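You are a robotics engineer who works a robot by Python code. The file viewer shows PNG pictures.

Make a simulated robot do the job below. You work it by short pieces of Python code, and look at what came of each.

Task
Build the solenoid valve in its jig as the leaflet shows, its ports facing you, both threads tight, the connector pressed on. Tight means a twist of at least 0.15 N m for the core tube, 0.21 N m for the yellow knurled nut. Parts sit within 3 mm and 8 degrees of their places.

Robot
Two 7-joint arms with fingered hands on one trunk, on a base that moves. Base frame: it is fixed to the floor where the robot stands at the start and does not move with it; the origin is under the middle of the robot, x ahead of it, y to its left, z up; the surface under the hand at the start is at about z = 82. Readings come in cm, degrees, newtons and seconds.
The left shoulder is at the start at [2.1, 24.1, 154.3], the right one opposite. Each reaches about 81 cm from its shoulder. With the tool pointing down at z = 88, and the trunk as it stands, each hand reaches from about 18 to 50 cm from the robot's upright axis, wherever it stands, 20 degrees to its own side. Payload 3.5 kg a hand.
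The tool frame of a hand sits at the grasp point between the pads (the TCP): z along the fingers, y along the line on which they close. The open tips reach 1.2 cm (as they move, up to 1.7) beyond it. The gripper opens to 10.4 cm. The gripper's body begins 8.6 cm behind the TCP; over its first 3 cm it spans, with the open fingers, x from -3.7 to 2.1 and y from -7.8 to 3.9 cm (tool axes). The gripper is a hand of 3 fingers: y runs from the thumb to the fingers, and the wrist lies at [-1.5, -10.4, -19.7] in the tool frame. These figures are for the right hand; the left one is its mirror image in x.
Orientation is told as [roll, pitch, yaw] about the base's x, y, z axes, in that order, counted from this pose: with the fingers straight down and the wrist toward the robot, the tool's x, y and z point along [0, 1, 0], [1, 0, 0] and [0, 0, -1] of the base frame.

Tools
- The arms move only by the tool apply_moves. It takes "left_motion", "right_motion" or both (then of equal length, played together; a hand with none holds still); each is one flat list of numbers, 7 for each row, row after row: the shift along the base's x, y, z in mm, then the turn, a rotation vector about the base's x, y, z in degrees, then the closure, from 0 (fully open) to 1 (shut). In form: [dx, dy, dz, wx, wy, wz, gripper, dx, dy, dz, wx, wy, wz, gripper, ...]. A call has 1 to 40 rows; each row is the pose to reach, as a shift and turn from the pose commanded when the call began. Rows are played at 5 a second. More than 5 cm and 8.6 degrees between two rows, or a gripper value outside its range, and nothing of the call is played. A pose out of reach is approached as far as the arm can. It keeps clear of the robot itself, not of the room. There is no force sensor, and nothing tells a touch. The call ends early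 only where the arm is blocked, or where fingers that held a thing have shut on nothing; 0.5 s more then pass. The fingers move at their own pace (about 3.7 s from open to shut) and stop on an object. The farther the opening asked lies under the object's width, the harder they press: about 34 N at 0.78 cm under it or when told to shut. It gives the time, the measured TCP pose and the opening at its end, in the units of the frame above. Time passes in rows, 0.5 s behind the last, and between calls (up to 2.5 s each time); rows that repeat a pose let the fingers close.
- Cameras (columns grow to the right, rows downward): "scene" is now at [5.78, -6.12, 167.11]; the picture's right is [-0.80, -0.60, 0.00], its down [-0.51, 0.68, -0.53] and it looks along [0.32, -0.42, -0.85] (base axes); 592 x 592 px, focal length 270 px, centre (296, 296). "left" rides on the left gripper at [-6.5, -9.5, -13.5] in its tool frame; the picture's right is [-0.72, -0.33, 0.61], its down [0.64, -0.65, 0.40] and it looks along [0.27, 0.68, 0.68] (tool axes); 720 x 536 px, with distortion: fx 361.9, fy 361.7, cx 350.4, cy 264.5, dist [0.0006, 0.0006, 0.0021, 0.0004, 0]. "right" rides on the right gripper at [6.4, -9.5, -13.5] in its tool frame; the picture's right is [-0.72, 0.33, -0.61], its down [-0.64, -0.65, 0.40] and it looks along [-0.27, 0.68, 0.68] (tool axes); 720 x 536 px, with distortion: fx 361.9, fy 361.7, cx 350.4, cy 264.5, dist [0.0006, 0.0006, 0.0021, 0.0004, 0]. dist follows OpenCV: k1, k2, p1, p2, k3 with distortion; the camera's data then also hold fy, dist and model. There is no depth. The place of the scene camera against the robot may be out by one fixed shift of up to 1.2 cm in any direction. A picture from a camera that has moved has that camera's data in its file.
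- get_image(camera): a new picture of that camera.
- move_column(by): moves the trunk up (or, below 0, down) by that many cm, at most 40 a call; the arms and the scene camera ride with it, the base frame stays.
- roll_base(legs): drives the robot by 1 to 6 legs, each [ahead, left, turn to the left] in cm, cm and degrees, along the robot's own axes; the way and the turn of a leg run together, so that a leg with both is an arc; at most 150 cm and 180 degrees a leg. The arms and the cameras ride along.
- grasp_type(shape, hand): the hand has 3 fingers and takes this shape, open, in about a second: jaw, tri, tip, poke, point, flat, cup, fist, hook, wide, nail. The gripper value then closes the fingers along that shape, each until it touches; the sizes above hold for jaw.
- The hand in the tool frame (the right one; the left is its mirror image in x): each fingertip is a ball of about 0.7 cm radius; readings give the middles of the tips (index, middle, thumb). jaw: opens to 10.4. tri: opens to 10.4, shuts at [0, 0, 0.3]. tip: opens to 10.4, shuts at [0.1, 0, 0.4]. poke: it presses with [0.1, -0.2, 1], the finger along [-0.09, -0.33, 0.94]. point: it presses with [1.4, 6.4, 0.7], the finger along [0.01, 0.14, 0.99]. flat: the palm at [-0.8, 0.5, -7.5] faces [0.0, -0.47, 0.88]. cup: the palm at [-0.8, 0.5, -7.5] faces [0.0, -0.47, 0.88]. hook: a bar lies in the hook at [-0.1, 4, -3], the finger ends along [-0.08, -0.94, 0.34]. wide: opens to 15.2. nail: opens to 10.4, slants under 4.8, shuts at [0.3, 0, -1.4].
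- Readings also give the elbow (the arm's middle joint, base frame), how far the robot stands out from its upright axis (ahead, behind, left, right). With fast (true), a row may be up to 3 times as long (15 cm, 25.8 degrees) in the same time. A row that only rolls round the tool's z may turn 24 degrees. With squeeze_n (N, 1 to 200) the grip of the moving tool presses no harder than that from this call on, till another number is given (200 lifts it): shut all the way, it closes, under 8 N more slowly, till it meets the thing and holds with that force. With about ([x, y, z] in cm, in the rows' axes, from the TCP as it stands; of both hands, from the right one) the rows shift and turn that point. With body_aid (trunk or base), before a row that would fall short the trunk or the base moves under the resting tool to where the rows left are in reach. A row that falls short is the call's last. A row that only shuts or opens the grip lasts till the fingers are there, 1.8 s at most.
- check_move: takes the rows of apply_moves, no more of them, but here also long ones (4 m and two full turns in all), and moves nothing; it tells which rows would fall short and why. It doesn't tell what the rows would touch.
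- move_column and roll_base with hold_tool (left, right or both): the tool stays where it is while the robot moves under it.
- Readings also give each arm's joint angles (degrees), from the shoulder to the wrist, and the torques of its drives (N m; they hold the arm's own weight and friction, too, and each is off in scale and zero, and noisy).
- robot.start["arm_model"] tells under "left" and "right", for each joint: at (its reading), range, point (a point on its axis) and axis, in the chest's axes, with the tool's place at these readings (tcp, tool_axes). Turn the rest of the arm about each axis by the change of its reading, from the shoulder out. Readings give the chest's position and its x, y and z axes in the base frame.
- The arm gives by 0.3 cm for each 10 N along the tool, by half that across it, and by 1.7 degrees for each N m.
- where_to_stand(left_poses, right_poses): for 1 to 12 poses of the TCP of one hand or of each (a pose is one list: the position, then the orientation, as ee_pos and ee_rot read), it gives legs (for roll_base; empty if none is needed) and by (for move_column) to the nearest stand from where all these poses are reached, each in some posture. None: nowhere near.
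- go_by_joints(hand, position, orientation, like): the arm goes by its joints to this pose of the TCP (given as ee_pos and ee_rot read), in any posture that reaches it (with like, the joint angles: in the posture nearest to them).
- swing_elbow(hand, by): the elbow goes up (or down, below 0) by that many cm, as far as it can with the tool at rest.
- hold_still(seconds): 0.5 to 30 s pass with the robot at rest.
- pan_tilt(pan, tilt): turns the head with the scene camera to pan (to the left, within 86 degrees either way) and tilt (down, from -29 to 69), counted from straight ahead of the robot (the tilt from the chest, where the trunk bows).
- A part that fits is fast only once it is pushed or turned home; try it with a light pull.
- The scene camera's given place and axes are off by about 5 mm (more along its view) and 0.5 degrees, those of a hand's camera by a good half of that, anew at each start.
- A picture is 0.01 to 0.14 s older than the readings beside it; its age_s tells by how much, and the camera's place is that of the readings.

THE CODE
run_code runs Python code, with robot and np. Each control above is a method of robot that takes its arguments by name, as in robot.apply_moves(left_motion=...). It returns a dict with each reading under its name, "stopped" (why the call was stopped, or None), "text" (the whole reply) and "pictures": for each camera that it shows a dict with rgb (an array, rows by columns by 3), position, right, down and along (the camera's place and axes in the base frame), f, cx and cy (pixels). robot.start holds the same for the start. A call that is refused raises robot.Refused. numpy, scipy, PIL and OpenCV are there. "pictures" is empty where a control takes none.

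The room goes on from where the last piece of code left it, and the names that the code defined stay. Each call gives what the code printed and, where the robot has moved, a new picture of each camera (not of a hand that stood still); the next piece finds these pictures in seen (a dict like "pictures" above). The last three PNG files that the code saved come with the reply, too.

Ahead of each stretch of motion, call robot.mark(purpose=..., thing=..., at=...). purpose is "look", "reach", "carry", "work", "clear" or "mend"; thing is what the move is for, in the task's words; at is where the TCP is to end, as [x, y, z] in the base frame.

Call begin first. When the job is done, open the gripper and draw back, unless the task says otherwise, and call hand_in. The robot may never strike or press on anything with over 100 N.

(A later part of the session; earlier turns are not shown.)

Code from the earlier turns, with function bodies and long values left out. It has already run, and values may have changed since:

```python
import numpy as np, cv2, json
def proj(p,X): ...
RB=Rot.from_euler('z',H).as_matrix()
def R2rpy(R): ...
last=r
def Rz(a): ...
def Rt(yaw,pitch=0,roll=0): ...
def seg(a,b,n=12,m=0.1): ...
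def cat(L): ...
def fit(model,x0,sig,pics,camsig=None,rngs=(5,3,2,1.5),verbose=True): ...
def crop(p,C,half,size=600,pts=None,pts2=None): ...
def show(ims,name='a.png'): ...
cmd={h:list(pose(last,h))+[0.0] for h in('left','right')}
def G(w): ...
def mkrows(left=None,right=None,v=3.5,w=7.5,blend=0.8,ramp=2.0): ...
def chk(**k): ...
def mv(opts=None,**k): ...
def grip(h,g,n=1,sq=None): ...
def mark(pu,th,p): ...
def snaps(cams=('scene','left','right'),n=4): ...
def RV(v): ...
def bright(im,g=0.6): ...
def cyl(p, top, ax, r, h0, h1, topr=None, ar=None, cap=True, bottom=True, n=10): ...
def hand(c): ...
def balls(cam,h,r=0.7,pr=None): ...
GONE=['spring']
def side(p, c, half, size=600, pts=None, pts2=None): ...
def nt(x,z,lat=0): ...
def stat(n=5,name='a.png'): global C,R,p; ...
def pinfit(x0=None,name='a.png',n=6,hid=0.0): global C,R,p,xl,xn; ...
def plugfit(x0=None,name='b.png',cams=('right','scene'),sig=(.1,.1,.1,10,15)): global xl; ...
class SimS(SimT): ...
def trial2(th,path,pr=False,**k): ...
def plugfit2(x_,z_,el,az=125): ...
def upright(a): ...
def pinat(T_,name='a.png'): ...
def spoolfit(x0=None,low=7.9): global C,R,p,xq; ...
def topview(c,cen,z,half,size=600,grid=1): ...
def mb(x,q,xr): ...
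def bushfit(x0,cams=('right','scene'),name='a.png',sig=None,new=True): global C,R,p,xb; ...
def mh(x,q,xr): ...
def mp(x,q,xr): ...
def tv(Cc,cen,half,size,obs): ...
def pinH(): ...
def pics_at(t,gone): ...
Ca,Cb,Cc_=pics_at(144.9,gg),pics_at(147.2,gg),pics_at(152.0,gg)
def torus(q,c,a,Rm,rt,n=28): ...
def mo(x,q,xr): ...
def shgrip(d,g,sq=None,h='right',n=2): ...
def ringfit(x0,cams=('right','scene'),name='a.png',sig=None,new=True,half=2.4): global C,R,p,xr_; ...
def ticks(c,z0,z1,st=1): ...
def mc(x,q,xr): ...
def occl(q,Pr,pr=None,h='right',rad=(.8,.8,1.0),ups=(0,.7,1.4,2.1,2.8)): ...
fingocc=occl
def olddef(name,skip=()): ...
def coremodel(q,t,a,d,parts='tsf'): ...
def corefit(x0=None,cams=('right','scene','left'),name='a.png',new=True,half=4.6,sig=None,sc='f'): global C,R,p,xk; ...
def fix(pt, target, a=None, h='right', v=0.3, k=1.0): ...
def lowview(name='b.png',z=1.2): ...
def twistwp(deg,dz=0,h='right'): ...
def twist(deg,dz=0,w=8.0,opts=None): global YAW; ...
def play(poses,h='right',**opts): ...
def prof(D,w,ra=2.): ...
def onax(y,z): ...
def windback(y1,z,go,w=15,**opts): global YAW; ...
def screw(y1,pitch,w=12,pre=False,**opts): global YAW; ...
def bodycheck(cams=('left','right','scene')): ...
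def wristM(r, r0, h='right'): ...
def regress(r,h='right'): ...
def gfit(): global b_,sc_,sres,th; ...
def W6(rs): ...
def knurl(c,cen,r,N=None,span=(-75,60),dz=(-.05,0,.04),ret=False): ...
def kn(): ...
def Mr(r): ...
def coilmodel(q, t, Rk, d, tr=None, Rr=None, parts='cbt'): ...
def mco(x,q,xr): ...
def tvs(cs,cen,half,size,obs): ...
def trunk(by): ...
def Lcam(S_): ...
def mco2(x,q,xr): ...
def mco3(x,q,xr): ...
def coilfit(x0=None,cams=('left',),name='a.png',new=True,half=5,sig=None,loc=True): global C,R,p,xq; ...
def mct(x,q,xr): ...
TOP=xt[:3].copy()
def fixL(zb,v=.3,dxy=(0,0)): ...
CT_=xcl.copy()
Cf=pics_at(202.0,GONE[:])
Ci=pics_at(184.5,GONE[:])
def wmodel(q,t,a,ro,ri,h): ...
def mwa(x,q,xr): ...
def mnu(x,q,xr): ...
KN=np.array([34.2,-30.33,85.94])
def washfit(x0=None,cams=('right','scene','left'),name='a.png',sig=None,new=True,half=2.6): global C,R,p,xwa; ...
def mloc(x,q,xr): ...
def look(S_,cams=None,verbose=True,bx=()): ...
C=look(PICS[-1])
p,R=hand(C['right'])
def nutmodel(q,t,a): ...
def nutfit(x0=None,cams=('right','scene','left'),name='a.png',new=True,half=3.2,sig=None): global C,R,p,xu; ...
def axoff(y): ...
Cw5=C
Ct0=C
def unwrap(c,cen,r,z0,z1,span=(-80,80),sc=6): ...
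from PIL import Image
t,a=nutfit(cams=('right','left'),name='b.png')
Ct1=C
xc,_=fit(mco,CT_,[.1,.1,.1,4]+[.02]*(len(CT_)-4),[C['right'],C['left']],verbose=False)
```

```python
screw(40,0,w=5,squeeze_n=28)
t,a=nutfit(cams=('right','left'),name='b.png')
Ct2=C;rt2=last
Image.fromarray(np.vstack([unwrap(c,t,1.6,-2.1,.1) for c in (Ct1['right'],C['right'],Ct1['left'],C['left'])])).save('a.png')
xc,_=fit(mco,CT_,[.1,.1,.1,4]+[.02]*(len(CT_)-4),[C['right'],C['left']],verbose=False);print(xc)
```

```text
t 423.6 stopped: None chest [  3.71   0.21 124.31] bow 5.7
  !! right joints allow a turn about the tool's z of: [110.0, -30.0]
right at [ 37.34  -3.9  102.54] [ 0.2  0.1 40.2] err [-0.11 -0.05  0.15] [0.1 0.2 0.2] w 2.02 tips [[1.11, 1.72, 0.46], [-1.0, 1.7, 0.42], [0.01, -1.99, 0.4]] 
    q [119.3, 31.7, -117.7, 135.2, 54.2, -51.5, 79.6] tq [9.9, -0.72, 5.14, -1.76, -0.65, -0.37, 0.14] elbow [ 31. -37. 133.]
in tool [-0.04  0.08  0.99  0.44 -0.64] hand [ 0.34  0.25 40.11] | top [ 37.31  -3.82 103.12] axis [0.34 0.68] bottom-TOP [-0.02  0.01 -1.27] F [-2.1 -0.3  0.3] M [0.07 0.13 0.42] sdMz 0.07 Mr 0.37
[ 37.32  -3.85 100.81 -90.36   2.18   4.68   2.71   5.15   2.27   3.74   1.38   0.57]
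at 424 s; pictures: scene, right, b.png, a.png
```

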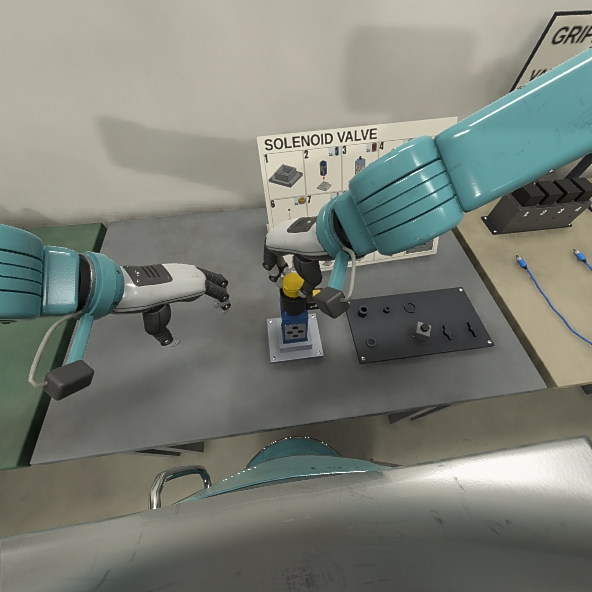

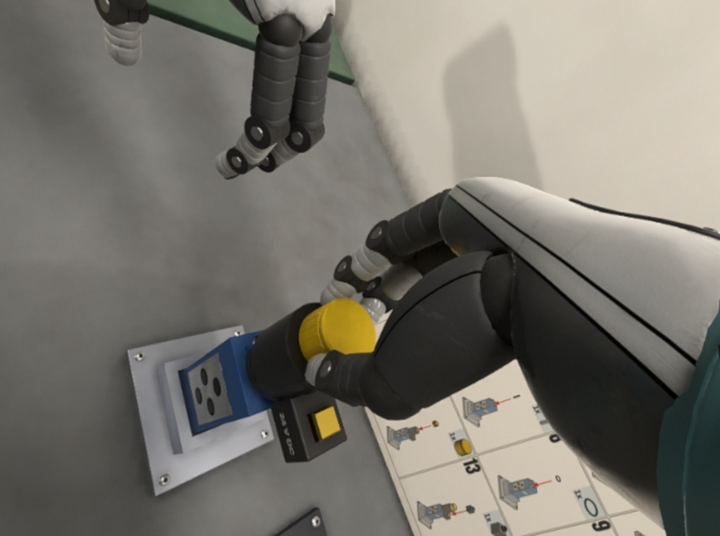

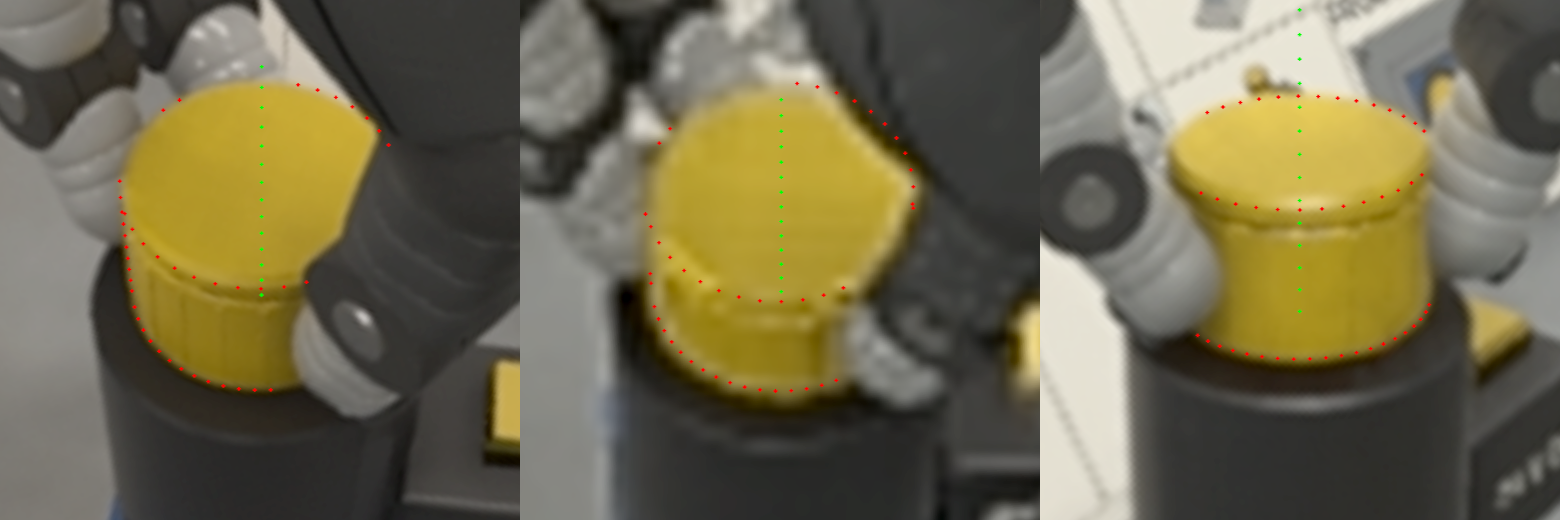

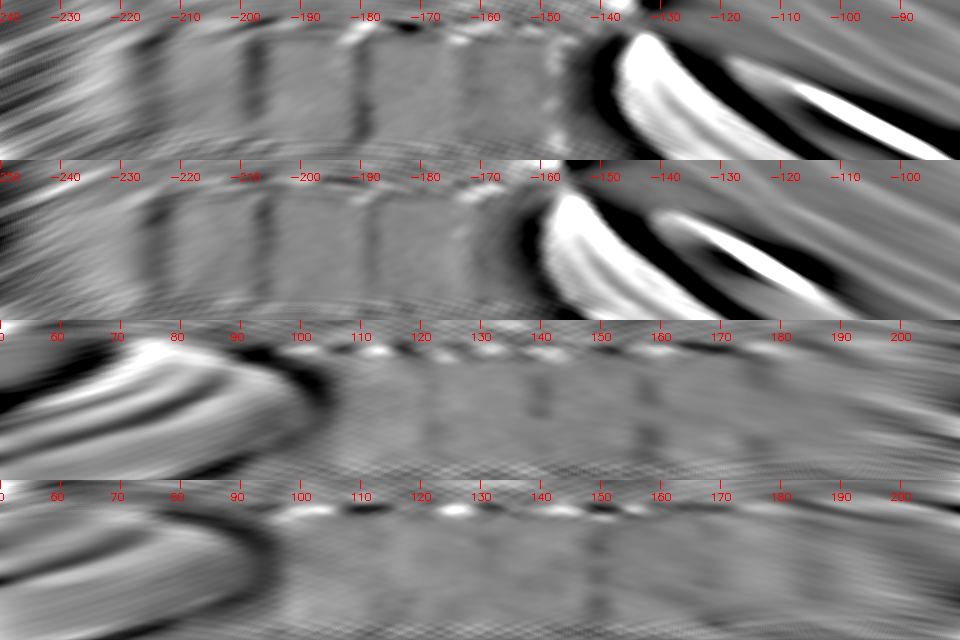

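```python
mark('clear','yellow knurled nut',cmd['right'][0])
yb=R2rpy(R)[2]
grip('right',G(5.2))
t,a=nutfit(cams=('right','left'),name='b.png')
Ct3=C;rt3=last
print('spring back',yb-R2rpy(R)[2],'->',(yb-R2rpy(R)[2])/1.7,'Nm')
Image.fromarray(np.vstack([unwrap(c,t,1.6,-2.1,.1) for c in (Ct2['right'],C['right'],Ct2['left'],C['left'])])).save('a.png')
xc,_=fit(mco,CT_,[.1,.1,.1,4]+[.02]*(len(CT_)-4),[C['right'],C['left']],verbose=False);print(xc)
bodycheck()
```

```text
t 425.0 stopped: None chest [  3.74   0.22 124.31] bow 5.7
  !! right joints allow a turn about the tool's z of: [110.0, -30.0]
right at [ 37.37  -3.82 102.58] [ 0.2  0.3 39.6] err [-0.08  0.03  0.19] [-0.   0.4 -0.4] w 5.11 tips [[0.99, 3.27, 0.42], [-0.74, 3.32, 0.35], [0.01, -3.37, 0.3]] 
    q [119.2, 31.6, -117.6, 135.2, 54.2, -52.0, 80.1] tq [9.87, -1.42, 5.08, -0.76, -0.36, 0.27, -0.12] elbow [ 31. -37. 134.]
in tool [ 0.03  0.04  0.97 -0.05  0.08] hand [ 0.22  0.3  39.52] | top [ 37.33  -3.84 103.1 ] axis [ 0.38 -0.07] bottom-TOP [-0.    0.01 -1.29] F [-0.1 -0.4  0.2] M [ 0.05 -0.01  0.  ] sdMz 0.07 Mr -0.01
spring back 0.582498949344675 -> 0.34264644079098533 Nm
[ 37.34  -3.87 100.8  -90.13   2.19   4.68   2.72   5.15   2.27   3.75   1.39   0.57]
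body [37.3  -3.84 95.37  0.05 -0.18 -0.97] change [-0.01 -0.01  0.02  0.05 -0.18  0.13]
at 425 s; pictures: scene, right, b.png, a.png
```

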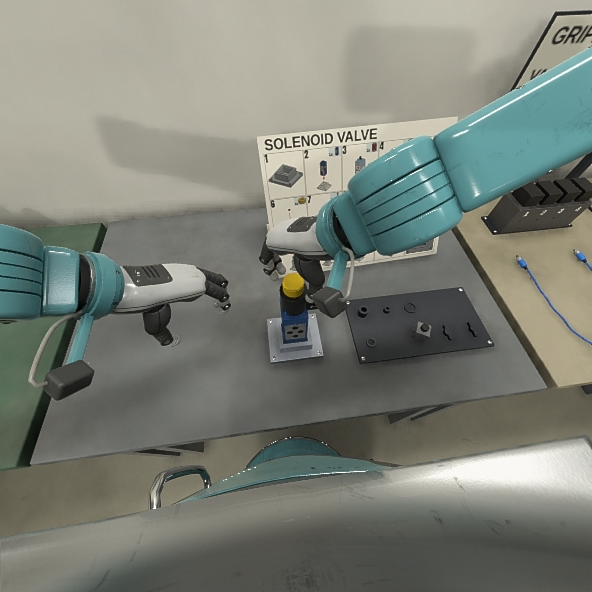

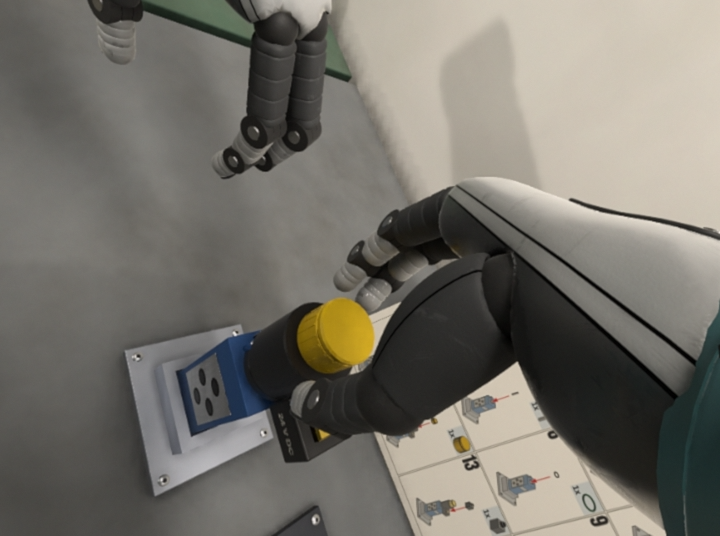

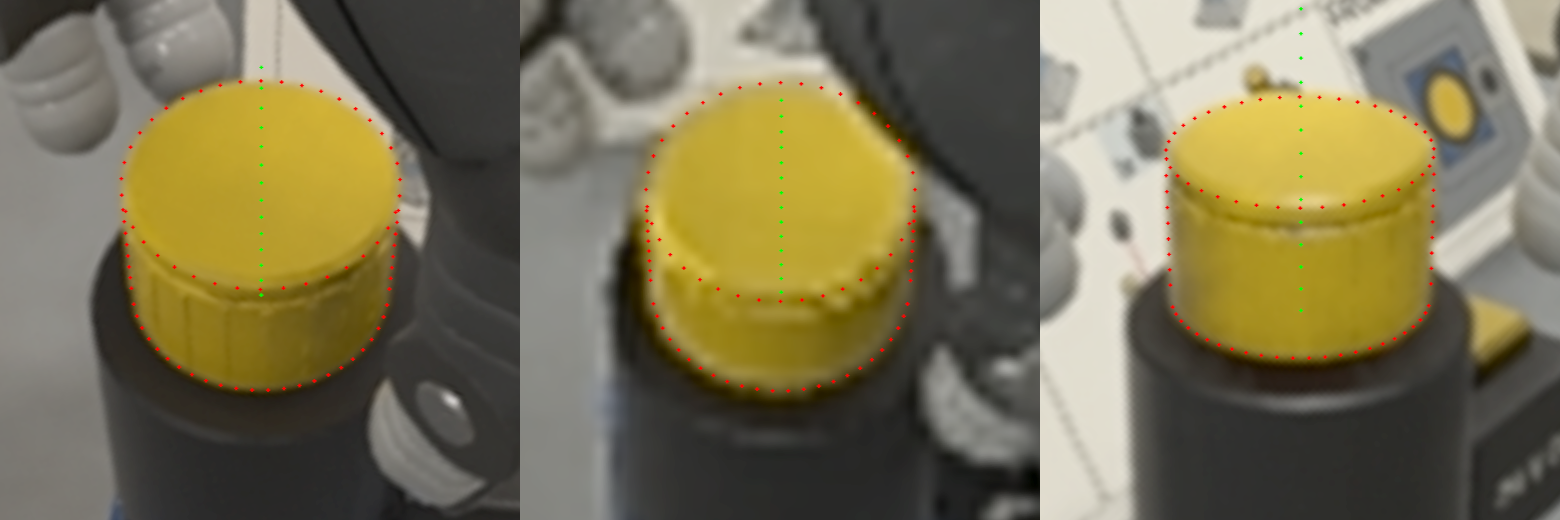

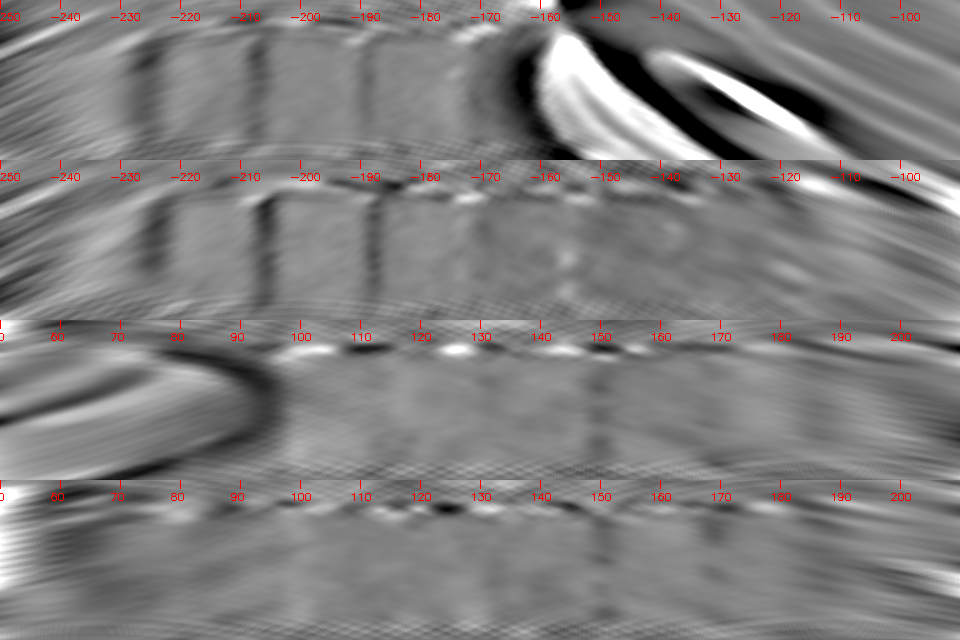

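```python
V=[Ca['right'],Cf['right'],Ci['right'],Cb['right'],Cw5['right'],C['scene']]
show([bright(side(c,KN-[0,0,1.6],3.2,400),.7) for c in V[:3]],'a.png')
show([bright(side(c,KN-[0,0,1.6],3.2,400),.7) for c in V[3:]],'b.png')
for c in V: print(c['position'],np.linalg.norm(c['position']-KN))
```

```text
[ 25.78 -43.24  99.29] 20.3922671835729
[ 31.52 -37.65 100.64] 16.63642109953311
[ 22.73 -39.72  97.58] 18.85411924911832
[ 30.62 -50.42  95.96] 22.72973197437259
[ 48.56  -2.31 116.12] 43.61142748079044
[ 14.2   -1.12 136.1 ] 61.39498637896688
at 425 s; pictures: a.png, b.png
```

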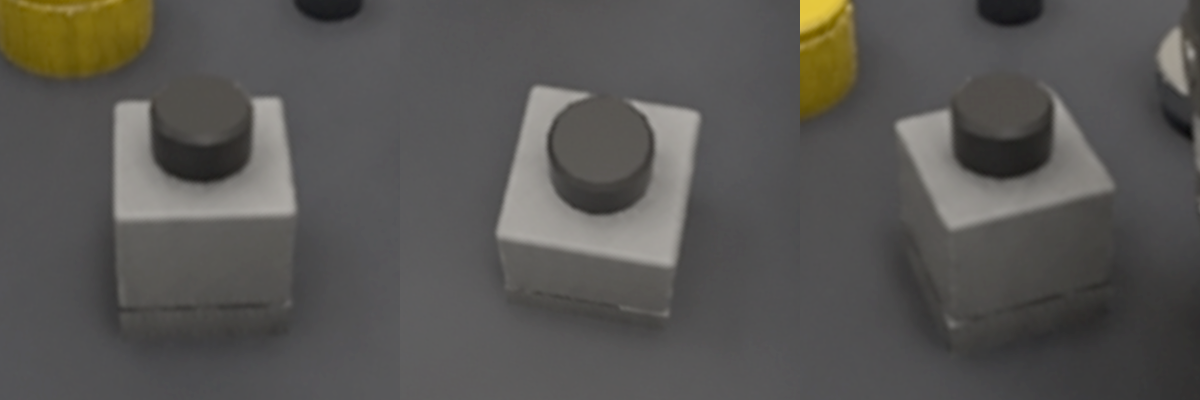

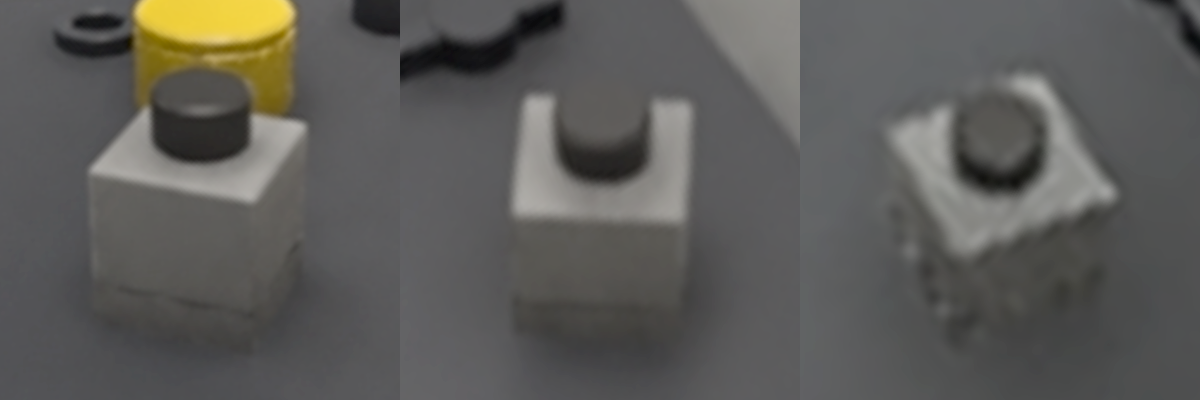

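```python
def conmodel(q,c,Rk,d,cr=None,Rr=None,knob=True):
    # c centre of top face of grey body
    sx,sy,h1,h2,kr,kh=d;cr=c if cr is None else cr;Rr=Rk if Rr is None else Rr
    e=(q['position']-cr)@Rr;cs=[(1,1),(-1,1),(-1,-1),(1,-1)];vis=[e[1]>2.6,e[0]<-2.6,e[1]<-2.6,e[0]>2.6]
    def build(c,Rk,sx,sy,h1,h2):
        V=lambda k,z:c+Rk@np.array([cs[k%4][0]*sx/2,cs[k%4][1]*sy/2,z]);L=[]
        for k in range(4):
            L.append(seg(V(k,0),V(k+1,0),12))
            if vis[k]: L+=[seg(V(k,-h2),V(k+1,-h2),10)]
            if vis[k] or vis[k-1]: L.append(seg(V(k,-h2),V(k,0),10,.08))
        return cat(L)
    P,T=build(c,Rk,sx,sy,h1,h2);Pr=build(cr,Rr,2.7,2.7,1.9,2.55)[0]
    dd=Pr-q['position'];D=np.linalg.norm(dd,axis=1);dd/=D[:,None];ok=np.ones(len(P),bool)
    for z in (.1,.4,.8):
        B=cr+Rr[:,2]*z;s=((B-q['position'])@Rr[:,2])/(dd@Rr[:,2]);ok&=np.linalg.norm(q['position']+dd*s[:,None]-B,axis=1)>.95
    L=[(P[ok],T[ok])]
    if knob: L.append(cyl(q,c+Rk[:,2]*kh,Rk[:,2],kr,0,kh,n=4))
    return cat(L)
mcn=lambda x,q,xr:conmodel(q,x[:3],Rz(x[3]),x[4:],xr[:3],Rz(xr[3]))
CN,Vf=fit(mcn,[34.2,-30.33,85.12,58,2.7,2.7,1.9,2.55,.78,.8],[.2,.2,.2,5,.1,.1,.001,.1,.05,.1],V[:5],[(.05,.1)]*5,rngs=(4,3,2,1.5,1))
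show([bright(side(c,KN-[0,0,1.6],3.,380,mcn(CN,c,CN)[0]),.7) for c in Vf[:4]],'a.png')
show([crop(Ct3['right'],(445,505),45,600),crop(C['left'],tuple(proj(C['left'],t)+np.array([35,-25])),60,600)],'b.png')
Image.fromarray(C['left']['rgb']).save('c.png')
```

```text
x [34.206, -30.339, 85.296, 59.51, 2.696, 2.695, 1.9, 2.706, 0.778, 0.94] sd [0.034, 0.043, 0.047, 0.206, 0.016, 0.01, 0.001, 0.049, 0.005, 0.012]
  cam 0 [ 0.    0.01 -0.01 -0.   -0.01  0.01] inl 80/109 rms 0.19
  cam 1 [-0.   -0.01 -0.01 -0.01  0.01 -0.01] inl 88/114 rms 0.27
  cam 2 [-0.01  0.01  0.   -0.    0.    0.02] inl 84/127 rms 0.27
  cam 3 [ 0.   -0.    0.   -0.    0.01 -0.01] inl 80/127 rms 0.21
  cam 4 [ 0.01 -0.01 -0.   -0.01 -0.03  0.03] inl 70/110 rms 0.21
at 425 s; pictures: a.png, b.png, c.png
```

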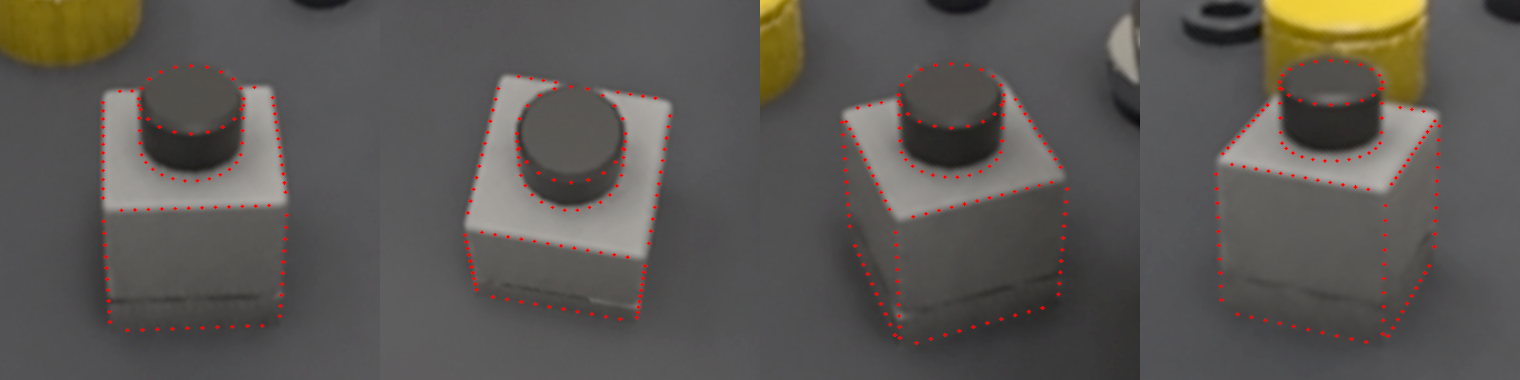

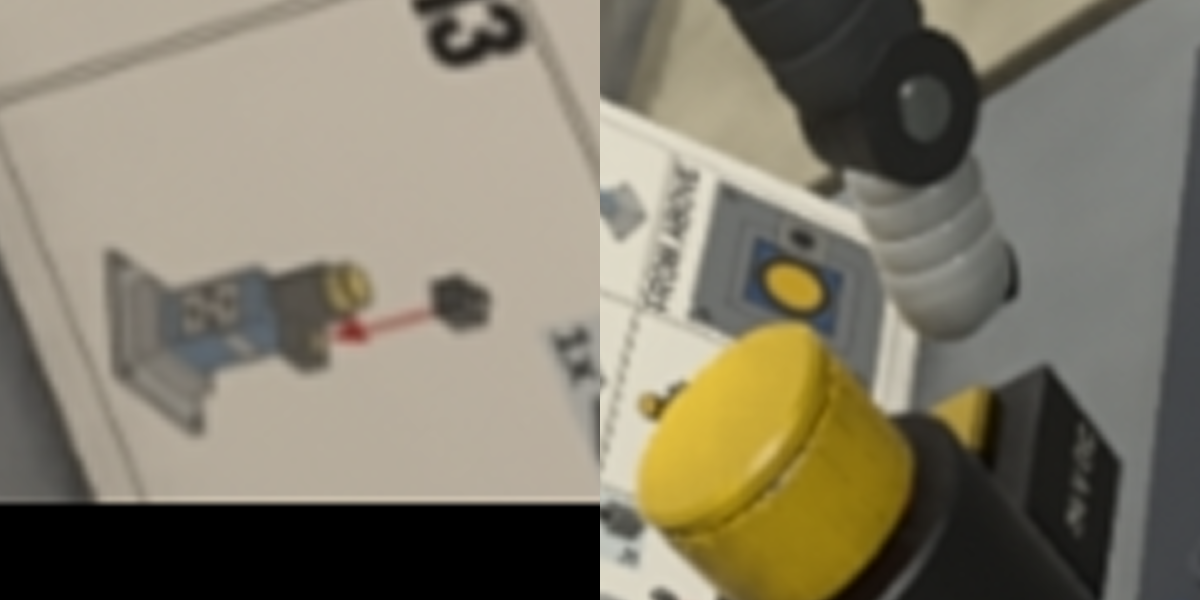

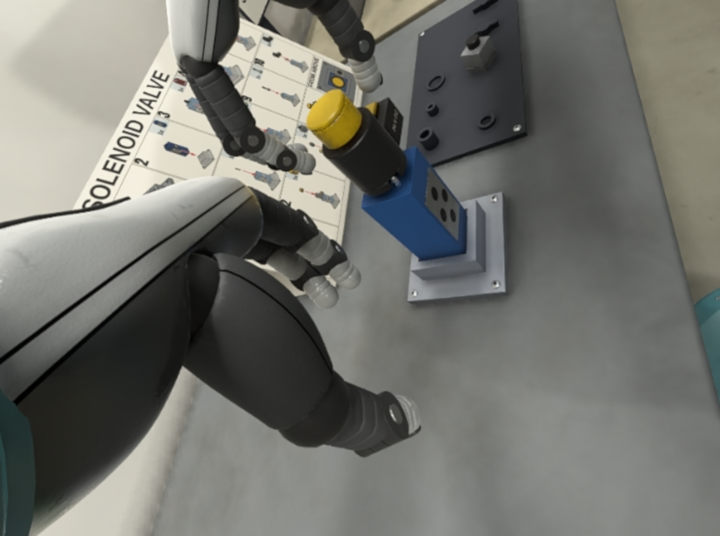

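```python
PK=np.array([CN[0],CN[1],84.75])
P0=cmd['right'][0]
wp=[(P0+[0,0,4.5],Rt(40),G(5.2),1.5),(np.array([35.5,-18,105.]),Rt(50),G(5.)),(PK+[0,0,8],Rt(59.9),G(4.6)),(PK+[0,0,3],Rt(59.9),G(4.6),2),(PK,Rt(59.9),G(4.6),1.)]
chk(right=wp)
TAB=np.array([37.335,-7.62,98.38])
chk(right=wp[:1]+wp[1:2]+wp[-1:]+[(PK+[0,0,6],Rt(60),None),(np.array([36,-18,104.]),Rt(130),None),(TAB+[0,0,5.5],Rt(180),None),(TAB+[0,0,2.2],Rt(180),None)],v=4.5,w=8.4,blend=0)
```

```text
20 rows: every row is in reach
right fingertips at the last pose, as now bent (base frame): [[12.4, -59.0, 84.5], [13.4, -60.4, 84.5], [7.5, -63.7, 84.6]]
Traceback (most recent call last):
  File "code203", line 6, in <module>
    chk(right=wp[:1]+wp[1:2]+wp[-1:]+[(PK+[0,0,6],Rt(60),None),(np.array([36,-18,104.]),Rt(130),None),(TAB+[0,0,5.5],Rt(180),None),(TAB+[0,0,2.2],Rt(180),None)],v=4.5,w=8.4,blend=0)
    ~~~^^^^^^^^^^^^^^^^^^^^^^^^^^^^^^^^^^^^^^^^^^^^^^^^^^^^^^^^^^^^^^^^^^^^^^^^^^^^^^^^^^^^^^^^^^^^^^^^^^^^^^^^^^^^^^^^^^^^^^^^^^^^^^^^^^^^^^^^^^^^^^^^^^^^^^^^^^^^^^^^^^^^^^^^^^^^^^
  File "code11", line 43, in chk
    kw,end,N=mkrows(**k); print(N,'rows:',robot.check_move(**kw)['text'])
                                          ~~~~~~~~~~~~~~~~^^^^^^
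Refused: motion must be a list of 7 to 280 entries
at 425 s; pictures: scene
```

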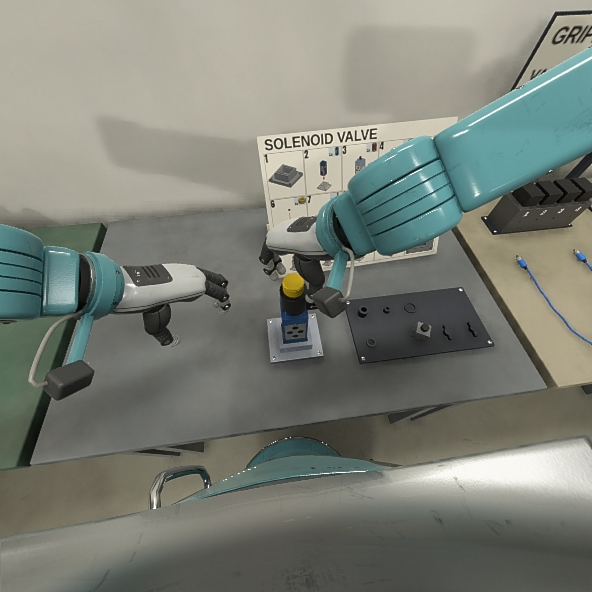

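```python
kw,end,N=mkrows(right=[(np.array([35.5,-18,105.]),Rt(50),G(5.)),(PK,Rt(60),None),(PK+[0,0,6],Rt(60),None),(np.array([36,-18,104.]),Rt(130),None),(TAB+[0,0,5.5],Rt(180),None),(TAB+[0,0,2.2],Rt(180),None)],v=8,w=16,blend=0)
tx=robot.check_move(**kw)['text'];print(N,tx)
kw,end,N=mkrows(right=wp);print((np.array(kw['right_motion']).reshape(-1,7)[:7,:3]@RB/10).round(2))
if 'every row' in tx:
    mark('reach','connector',PK)
    mv(right=wp)
    C=look(snaps(n=6),verbose=False);p,R=hand(C['right']);print('hand',p,R2rpy(R),'top in tool',(CN[:3]-p)@R)
    show([bright(side(C[k],p+R@[0,0,.2],3.6,520,mcn(CN,C[k],CN)[0],balls(C[k],'right',pr=(p,R))),.6) for k in ('scene','left','right')])
```

```text
16 every row is in reach
right fingertips at the last pose, as now bent (base frame): [[18.9, -41.6, 100.3], [19.6, -40.0, 100.3], [25.4, -43.5, 100.5]]
[[ 0.    0.    0.37]
 [ 0.    0.    1.47]
 [ 0.    0.    2.93]
 [-0.08 -0.58  4.07]
 [-0.43 -3.13  4.08]
 [-0.9  -6.49  3.63]
 [-1.36 -9.85  3.19]]
t 429.4 stopped: None chest [  3.72   0.27 124.26] bow 5.7
  !! right joints allow a turn about the tool's z of: [0.0, -200.0]
right at [ 34.11 -30.37  84.74] [ 0.4  0.3 59.7] err [-0.1  -0.04 -0.01] [-0.1  0.5 -0.2] w 4.64 tips [[0.99, 3.15, 0.37], [-0.79, 2.99, 0.43], [0.02, -3.11, 0.39]] 
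    q [87.9, 81.7, -123.5, 116.7, 96.2, -21.6, -40.5] tq [5.43, -0.03, 4.33, 1.27, 0.09, 0.6, -0.06] elbow [ 13. -53. 121.]
hand [ 34.06 -30.52  84.71] [ 0.37  0.28 59.58] top in tool [-0.03  0.23 -0.59]
at 429 s; pictures: scene, right, a.png
```

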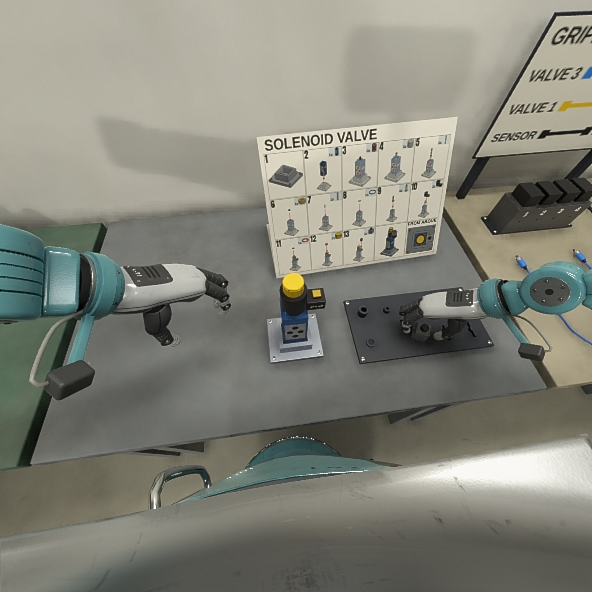

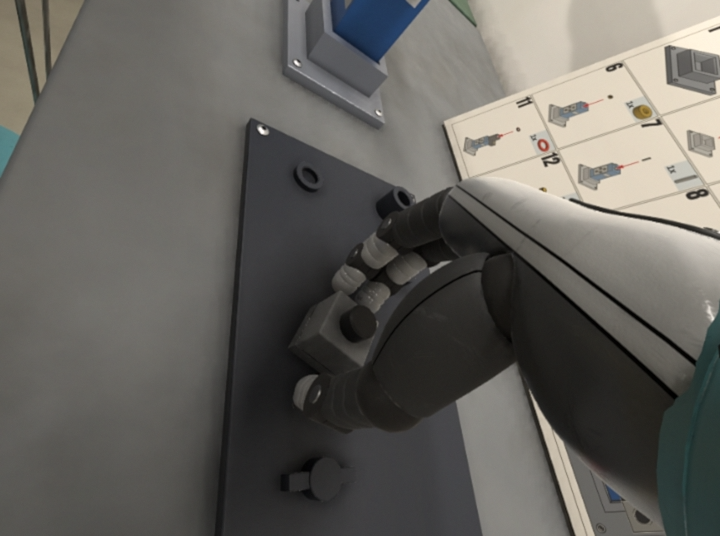

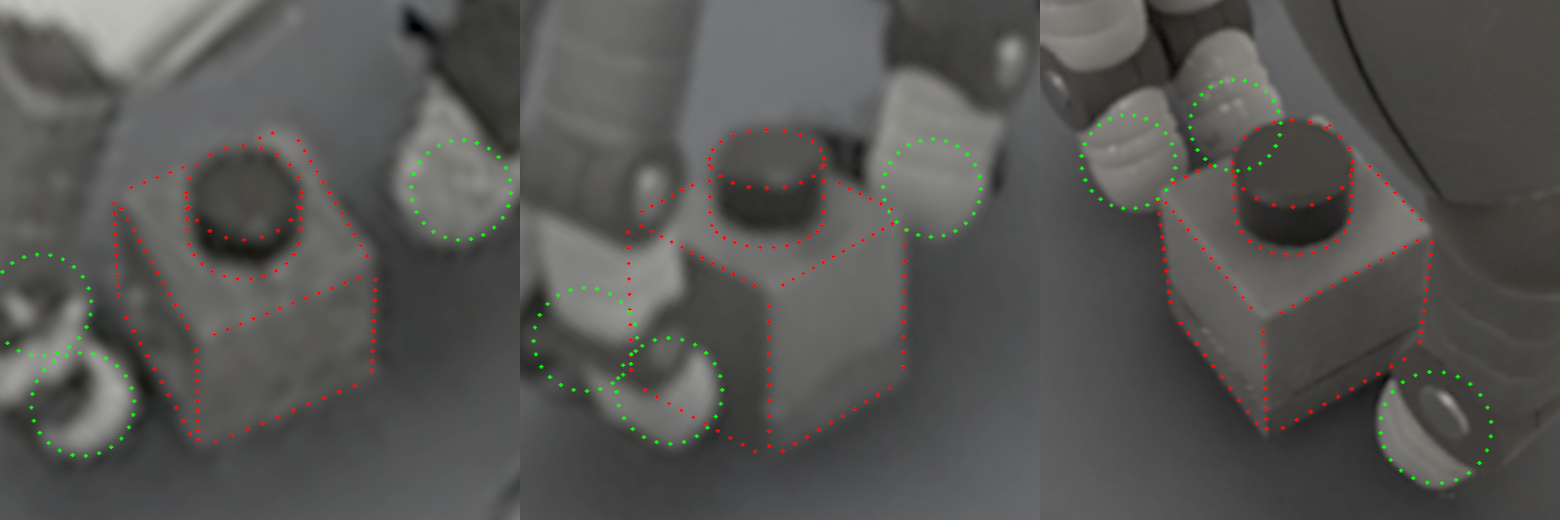

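```python
Cpre=C
d=R@[-.03,.2,0];d[2]=0
shgrip(d,1.,sq=22,n=1)
if 'knob' not in GONE: GONE.append('knob')
FL=np.diag([1.,-1,-1])
def confit(x0=None,cams=('right','scene','left'),name='a.png',new=True,half=3.4,sig=None,tgt=None):
    global C,p,R,xk
    if new: C=look(snaps(n=6),verbose=False);p,R=hand(C['right'])
    def geo(x): Rk=R@RV(x[3:6])@FL;return p+R@[x[0],x[1],.4]+Rk[:,2]*x[2],Rk
    def m(x,q,xr):
        gr=geo(xr);P,T=conmodel(q,*geo(x),CN[4:],*gr);ok=fingocc(q,conmodel(q,*gr,CN[4:],*gr)[0],rad=(.75,.75,.95),ups=(0,.7,1.4,2.1,2.8,3.5));ok[-12:]=False
        return P[ok],T[ok]
    xk,_=fit(m,xk if x0 is None else x0,sig or [.2,.2,.2,3,3,3],[C[k] for k in cams],rngs=(5,3,2,1.5,1),verbose=False)
    c,Rk=geo(xk);yw=(np.degrees(np.arctan2(Rk[1,0],Rk[0,0]))+45)%90-45
    print('in tool',xk,'hand',p,R2rpy(R),'\n top',c,'axis',np.degrees(Rk[:2,2]),'yaw %.2f'%yw,'bottom-TAB',c-CN[7]*Rk[:,2]-TAB,W6(last))
    xc_=CT_ if tgt is None else tgt
    show([bright(side(C[k],c-1.8*Rk[:,2],half,520,m(xk,C[k],xk)[0],coilmodel(C[k],xc_[:3],Rz(xc_[3]),xc_[4:],parts='bt')[0]),.65) for k in ('right','scene','left')],name);return c,Rk
c_,Rk=confit([0,0,1.,0,0,0])
```

```text
t 431.3 stopped: None chest [  3.72   0.27 124.26] bow 5.7
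  !! right joints allow a turn about the tool's z of: [0.0, -200.0]
right at [ 34.24 -30.24  84.75] [ 0.4  0.2 59.6] err [-0.09 -0.06 -0.  ] [ 0.   0.4 -0.3] w 2.03 tips [[0.99, 1.66, 0.38], [-0.78, 1.72, 0.41], [-0.03, -2.06, 0.29]] 
    q [88.0, 81.3, -123.5, 116.7, 95.5, -21.6, -39.4] tq [5.81, -0.08, 4.49, 1.4, 0.17, 0.49, -0.11] elbow [ 12. -53. 122.]
in tool [-0.   -0.04  1.02  0.52  0.19 -0.09] hand [ 34.23 -30.33  84.73] [ 0.35  0.28 59.57] 
 top [ 34.22 -30.36  85.35] axis [0.87 0.42] yaw -30.34 bottom-TAB [ -3.15 -22.76 -15.74] F [-0.5 -0.5  0.7] M [ 0.   -0.06 -0.03] sdMz 0.07
at 431 s; pictures: scene, right, a.png
```

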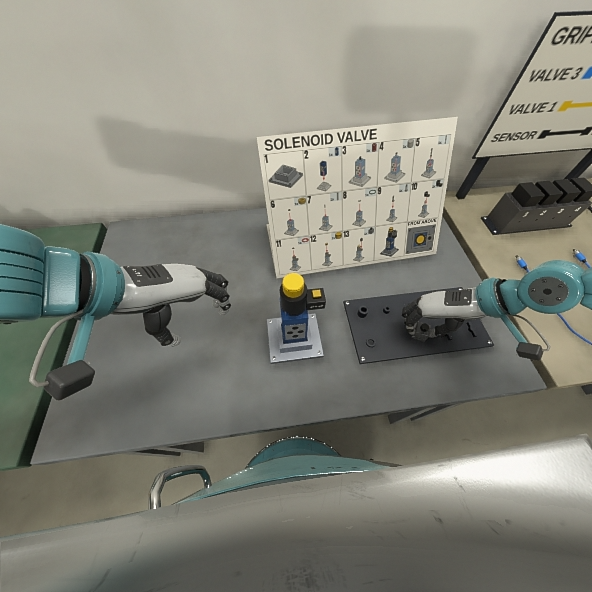

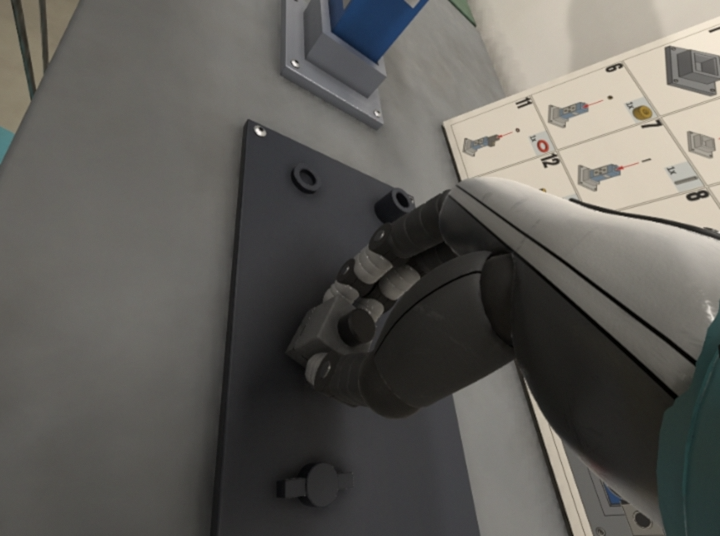

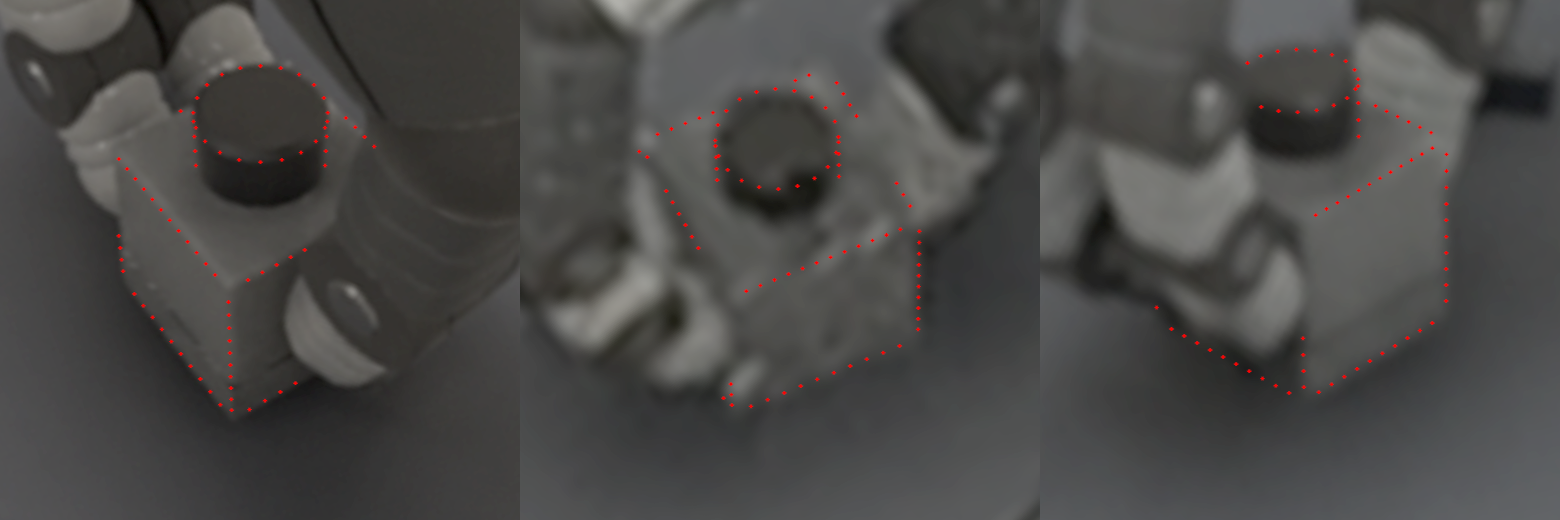

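```python
HV=np.array([37.33,-8.0,101.7])
P0=cmd['right'][0]
wp=[(P0+[0,0,4],Rt(60),None,1.6),(np.array([35.5,-23,99.]),Rt(130),None),(np.array([37.2,-13,103.]),Rt(175),None),(HV+[0,-1.5,.6],Rt(180.3),None,2),(HV,Rt(180.3),None,.8)]
kw,end,N=mkrows(right=wp);tx=robot.check_move(**kw)['text'];print(N,tx);print((P0+np.array(kw['right_motion']).reshape(-1,7)[-9:,:3]@RB/10).round(2))
if 'every row' in tx:
    mark('carry','connector',TAB+[0,0,2.1])
    mv(right=wp)
    c_,Rk=confit(cams=('right','scene'))
```

```text
24 every row is in reach
right fingertips at the last pose, as now bent (base frame): [[20.3, -42.7, 101.5], [20.9, -41.1, 101.5], [23.9, -43.3, 101.6]]
[[ 36.33 -18.13 100.95]
 [ 36.61 -16.49 101.6 ]
 [ 36.88 -14.85 102.26]
 [ 37.13 -13.17 102.77]
 [ 37.26 -11.33 102.67]
 [ 37.32  -9.67 102.3 ]
 [ 37.33  -8.73 101.99]
 [ 37.33  -8.18 101.77]
 [ 37.33  -8.   101.7 ]]
t 436.5 stopped: None chest [  3.68   0.21 124.4 ] bow 5.7
  !! right joints allow a turn about the tool's z of: [100.0, -90.0]
right at [ 37.26  -7.97 101.77] [  0.3   0.2 179.9] err [-0.07  0.03  0.07] [-0.3 -0.2 -0.4] w 1.91 tips [[0.82, 1.57, 0.36], [-1.07, 1.53, 0.42], [-0.03, -2.06, 0.29]] 
    q [101.2, 19.3, -102.5, 89.2, 129.4, -93.9, -112.7] tq [12.32, -1.33, 5.51, -0.51, 0.46, -0.18, -0.07] elbow [ 35. -31. 127.]
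in tool [ 0.07 -0.27  1.29  0.67 -1.07  0.94] hand [ 37.32  -8.17 101.81] [  0.3    0.28 179.78] 
 top [ 37.57  -8.26 102.71] axis [-0.96 -0.77] yaw -1.15 bottom-TAB [ 0.28 -0.61  1.62] F [-0.  -0.5  0.2] M [ 0.07 -0.02  0.01] sdMz 0.06
at 437 s; pictures: scene, right, a.png
```

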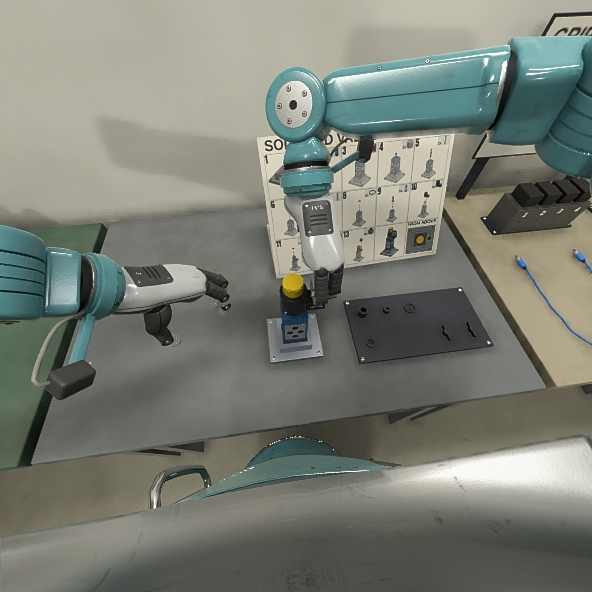

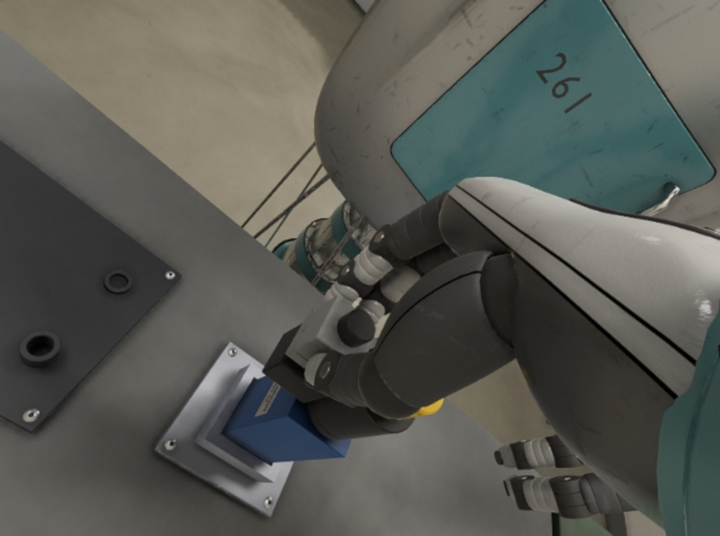

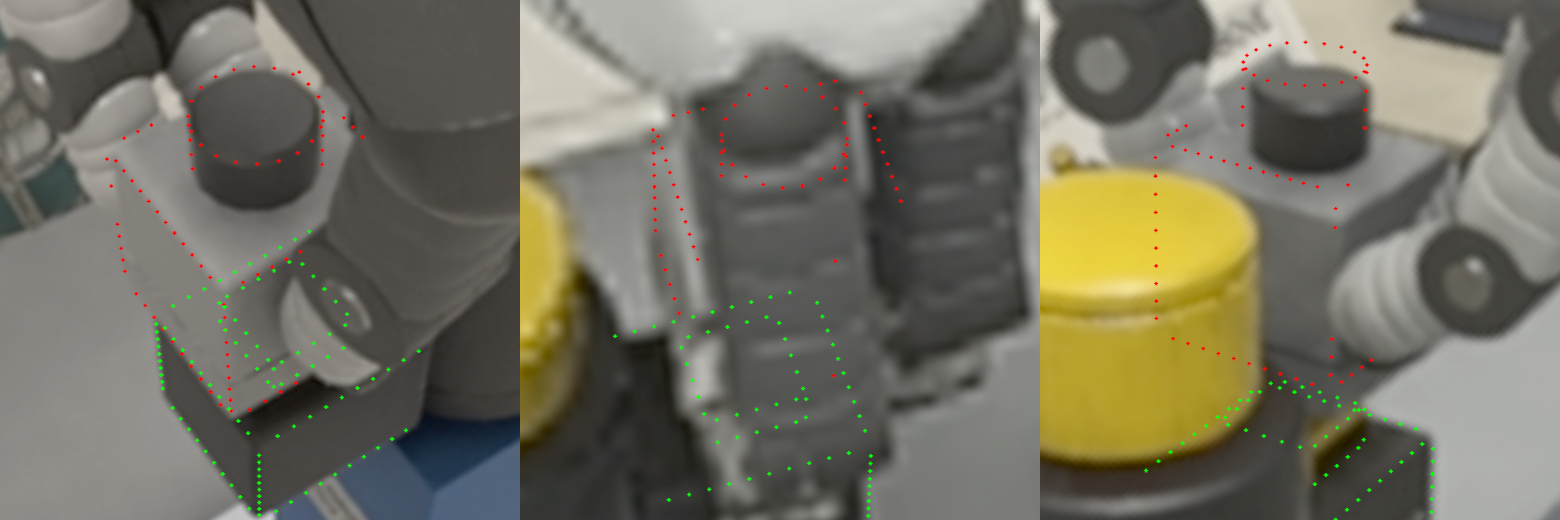

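```python
def stackocc(q,Pr):
    d=Pr-q['position'];ok=np.ones(len(Pr),bool)
    for z in np.arange(96.2,103.2,.15):
        r=2.3 if z<100.95 else 1.75;s=(z-q['position'][2])/d[:,2]
        ok&=~((s<1)&(np.linalg.norm((q['position']+d*s[:,None]-TOP)[:,:2],axis=1)<r))
    return ok
def confit(x0=None,cams=('right','left'),name='a.png',new=True,half=3.4,sig=None,tgt=None,vb=False):
    global C,p,R,xk
    if new: C=look(snaps(n=6),verbose=False);p,R=hand(C['right'])
    def geo(x): Rk=R@RV(x[3:6])@FL;return p+R@[x[0],x[1],.4]+Rk[:,2]*x[2],Rk
    def m(x,q,xr):
        gr=geo(xr);P,T=conmodel(q,*geo(x),CN[4:],*gr);Pr=conmodel(q,*gr,CN[4:],*gr)[0];ok=fingocc(q,Pr,rad=(.7,.7,.9),ups=(0,.7,1.4,2.1,2.8,3.5))&stackocc(q,Pr);ok[-12:]=False
        return P[ok],T[ok]
    xk,_=fit(m,xk if x0 is None else x0,sig or [.15,.15,.15,3,3,3],[C[k] for k in cams],rngs=(3,2,1.5,1),verbose=vb)
    c,Rk=geo(xk);yw=(np.degrees(np.arctan2(Rk[1,0],Rk[0,0]))+45)%90-45
    print('in tool',xk,'hand',p,R2rpy(R),'\n top',c,'axis',np.degrees(Rk[:2,2]),'yaw %.2f'%yw,'bottom-TAB',c-CN[7]*Rk[:,2]-TAB,W6(last))
    xc_=CT_ if tgt is None else tgt
    show([bright(side(C[k],c-1.8*Rk[:,2],half,760,m(xk,C[k],xk)[0],coilmodel(C[k],xc_[:3],Rz(xc_[3]),xc_[4:],parts='bt')[0]),.65) for k in ('right','left')],name);return c,Rk
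c_,Rk=confit([0,-.08,1.02,.5,.2,0],new=False,vb=True,tgt=xc)
# tab from the clearest views
xt,_=fit(mco,xc,[.1,.1,.1,4]+[.04]*(len(CT_)-4),[Ct0['right'],Ct1['right'],Ct2['right'],Cw5['right'],Cpre['left'],Cpre['scene']],verbose=True)
print('tab',xt[:3]+Rz(xt[3])@[xt[9],0,-xt[5]+xt[8]],'box centre by end',xt[7]-xt[6]/2)
```

```text
x [-0.032, -0.089, 0.997, 1.28, -0.496, 1.143] sd [0.008, 0.014, 0.012, 0.459, 0.27, 0.48]
  cam 0 [ 0.  0. -0.  0. -0. -0.] inl 59/79 rms 0.32
  cam 1 [-0. -0.  0. -0.  0. -0.] inl 43/58 rms 0.37
in tool [-0.03 -0.09  1.    1.28 -0.5   1.14] hand [ 37.32  -8.17 101.81] [  0.3    0.28 179.78] 
 top [ 37.38  -8.15 102.41] axis [-1.56 -0.18] yaw -1.36 bottom-TAB [ 0.12 -0.52  1.32] F [-0.  -0.5  0.2] M [ 0.07 -0.02  0.01] sdMz 0.06
x [37.339, -3.847, 100.781, -90.257, 2.177, 4.682, 2.696, 5.162, 2.287, 3.789, 1.263, 0.659] sd [0.007, 0.004, 0.01, 0.108, 0.004, 0.017, 0.009, 0.006, 0.015, 0.007, 0.008, 0.012]
  cam 0 [-0.  0. -0.  0.  0.  0.] inl 122/184 rms 0.30
  cam 1 [-0. -0. -0. -0.  0.  0.] inl 106/157 rms 0.30
  cam 2 [ 0.  0.  0. -0. -0.  0.] inl 104/157 rms 0.31
  cam 3 [-0. -0.  0. -0.  0.  0.] inl 92/157 rms 0.37
  cam 4 [ 0.  0. -0.  0. -0.  0.] inl 98/157 rms 0.31
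  cam 5 [ 0.  0. -0.  0. -0.  0.] inl 122/157 rms 0.23
tab [37.32 -7.64 98.39] box centre by end 3.8146179490699224
at 437 s; pictures: a.png
```

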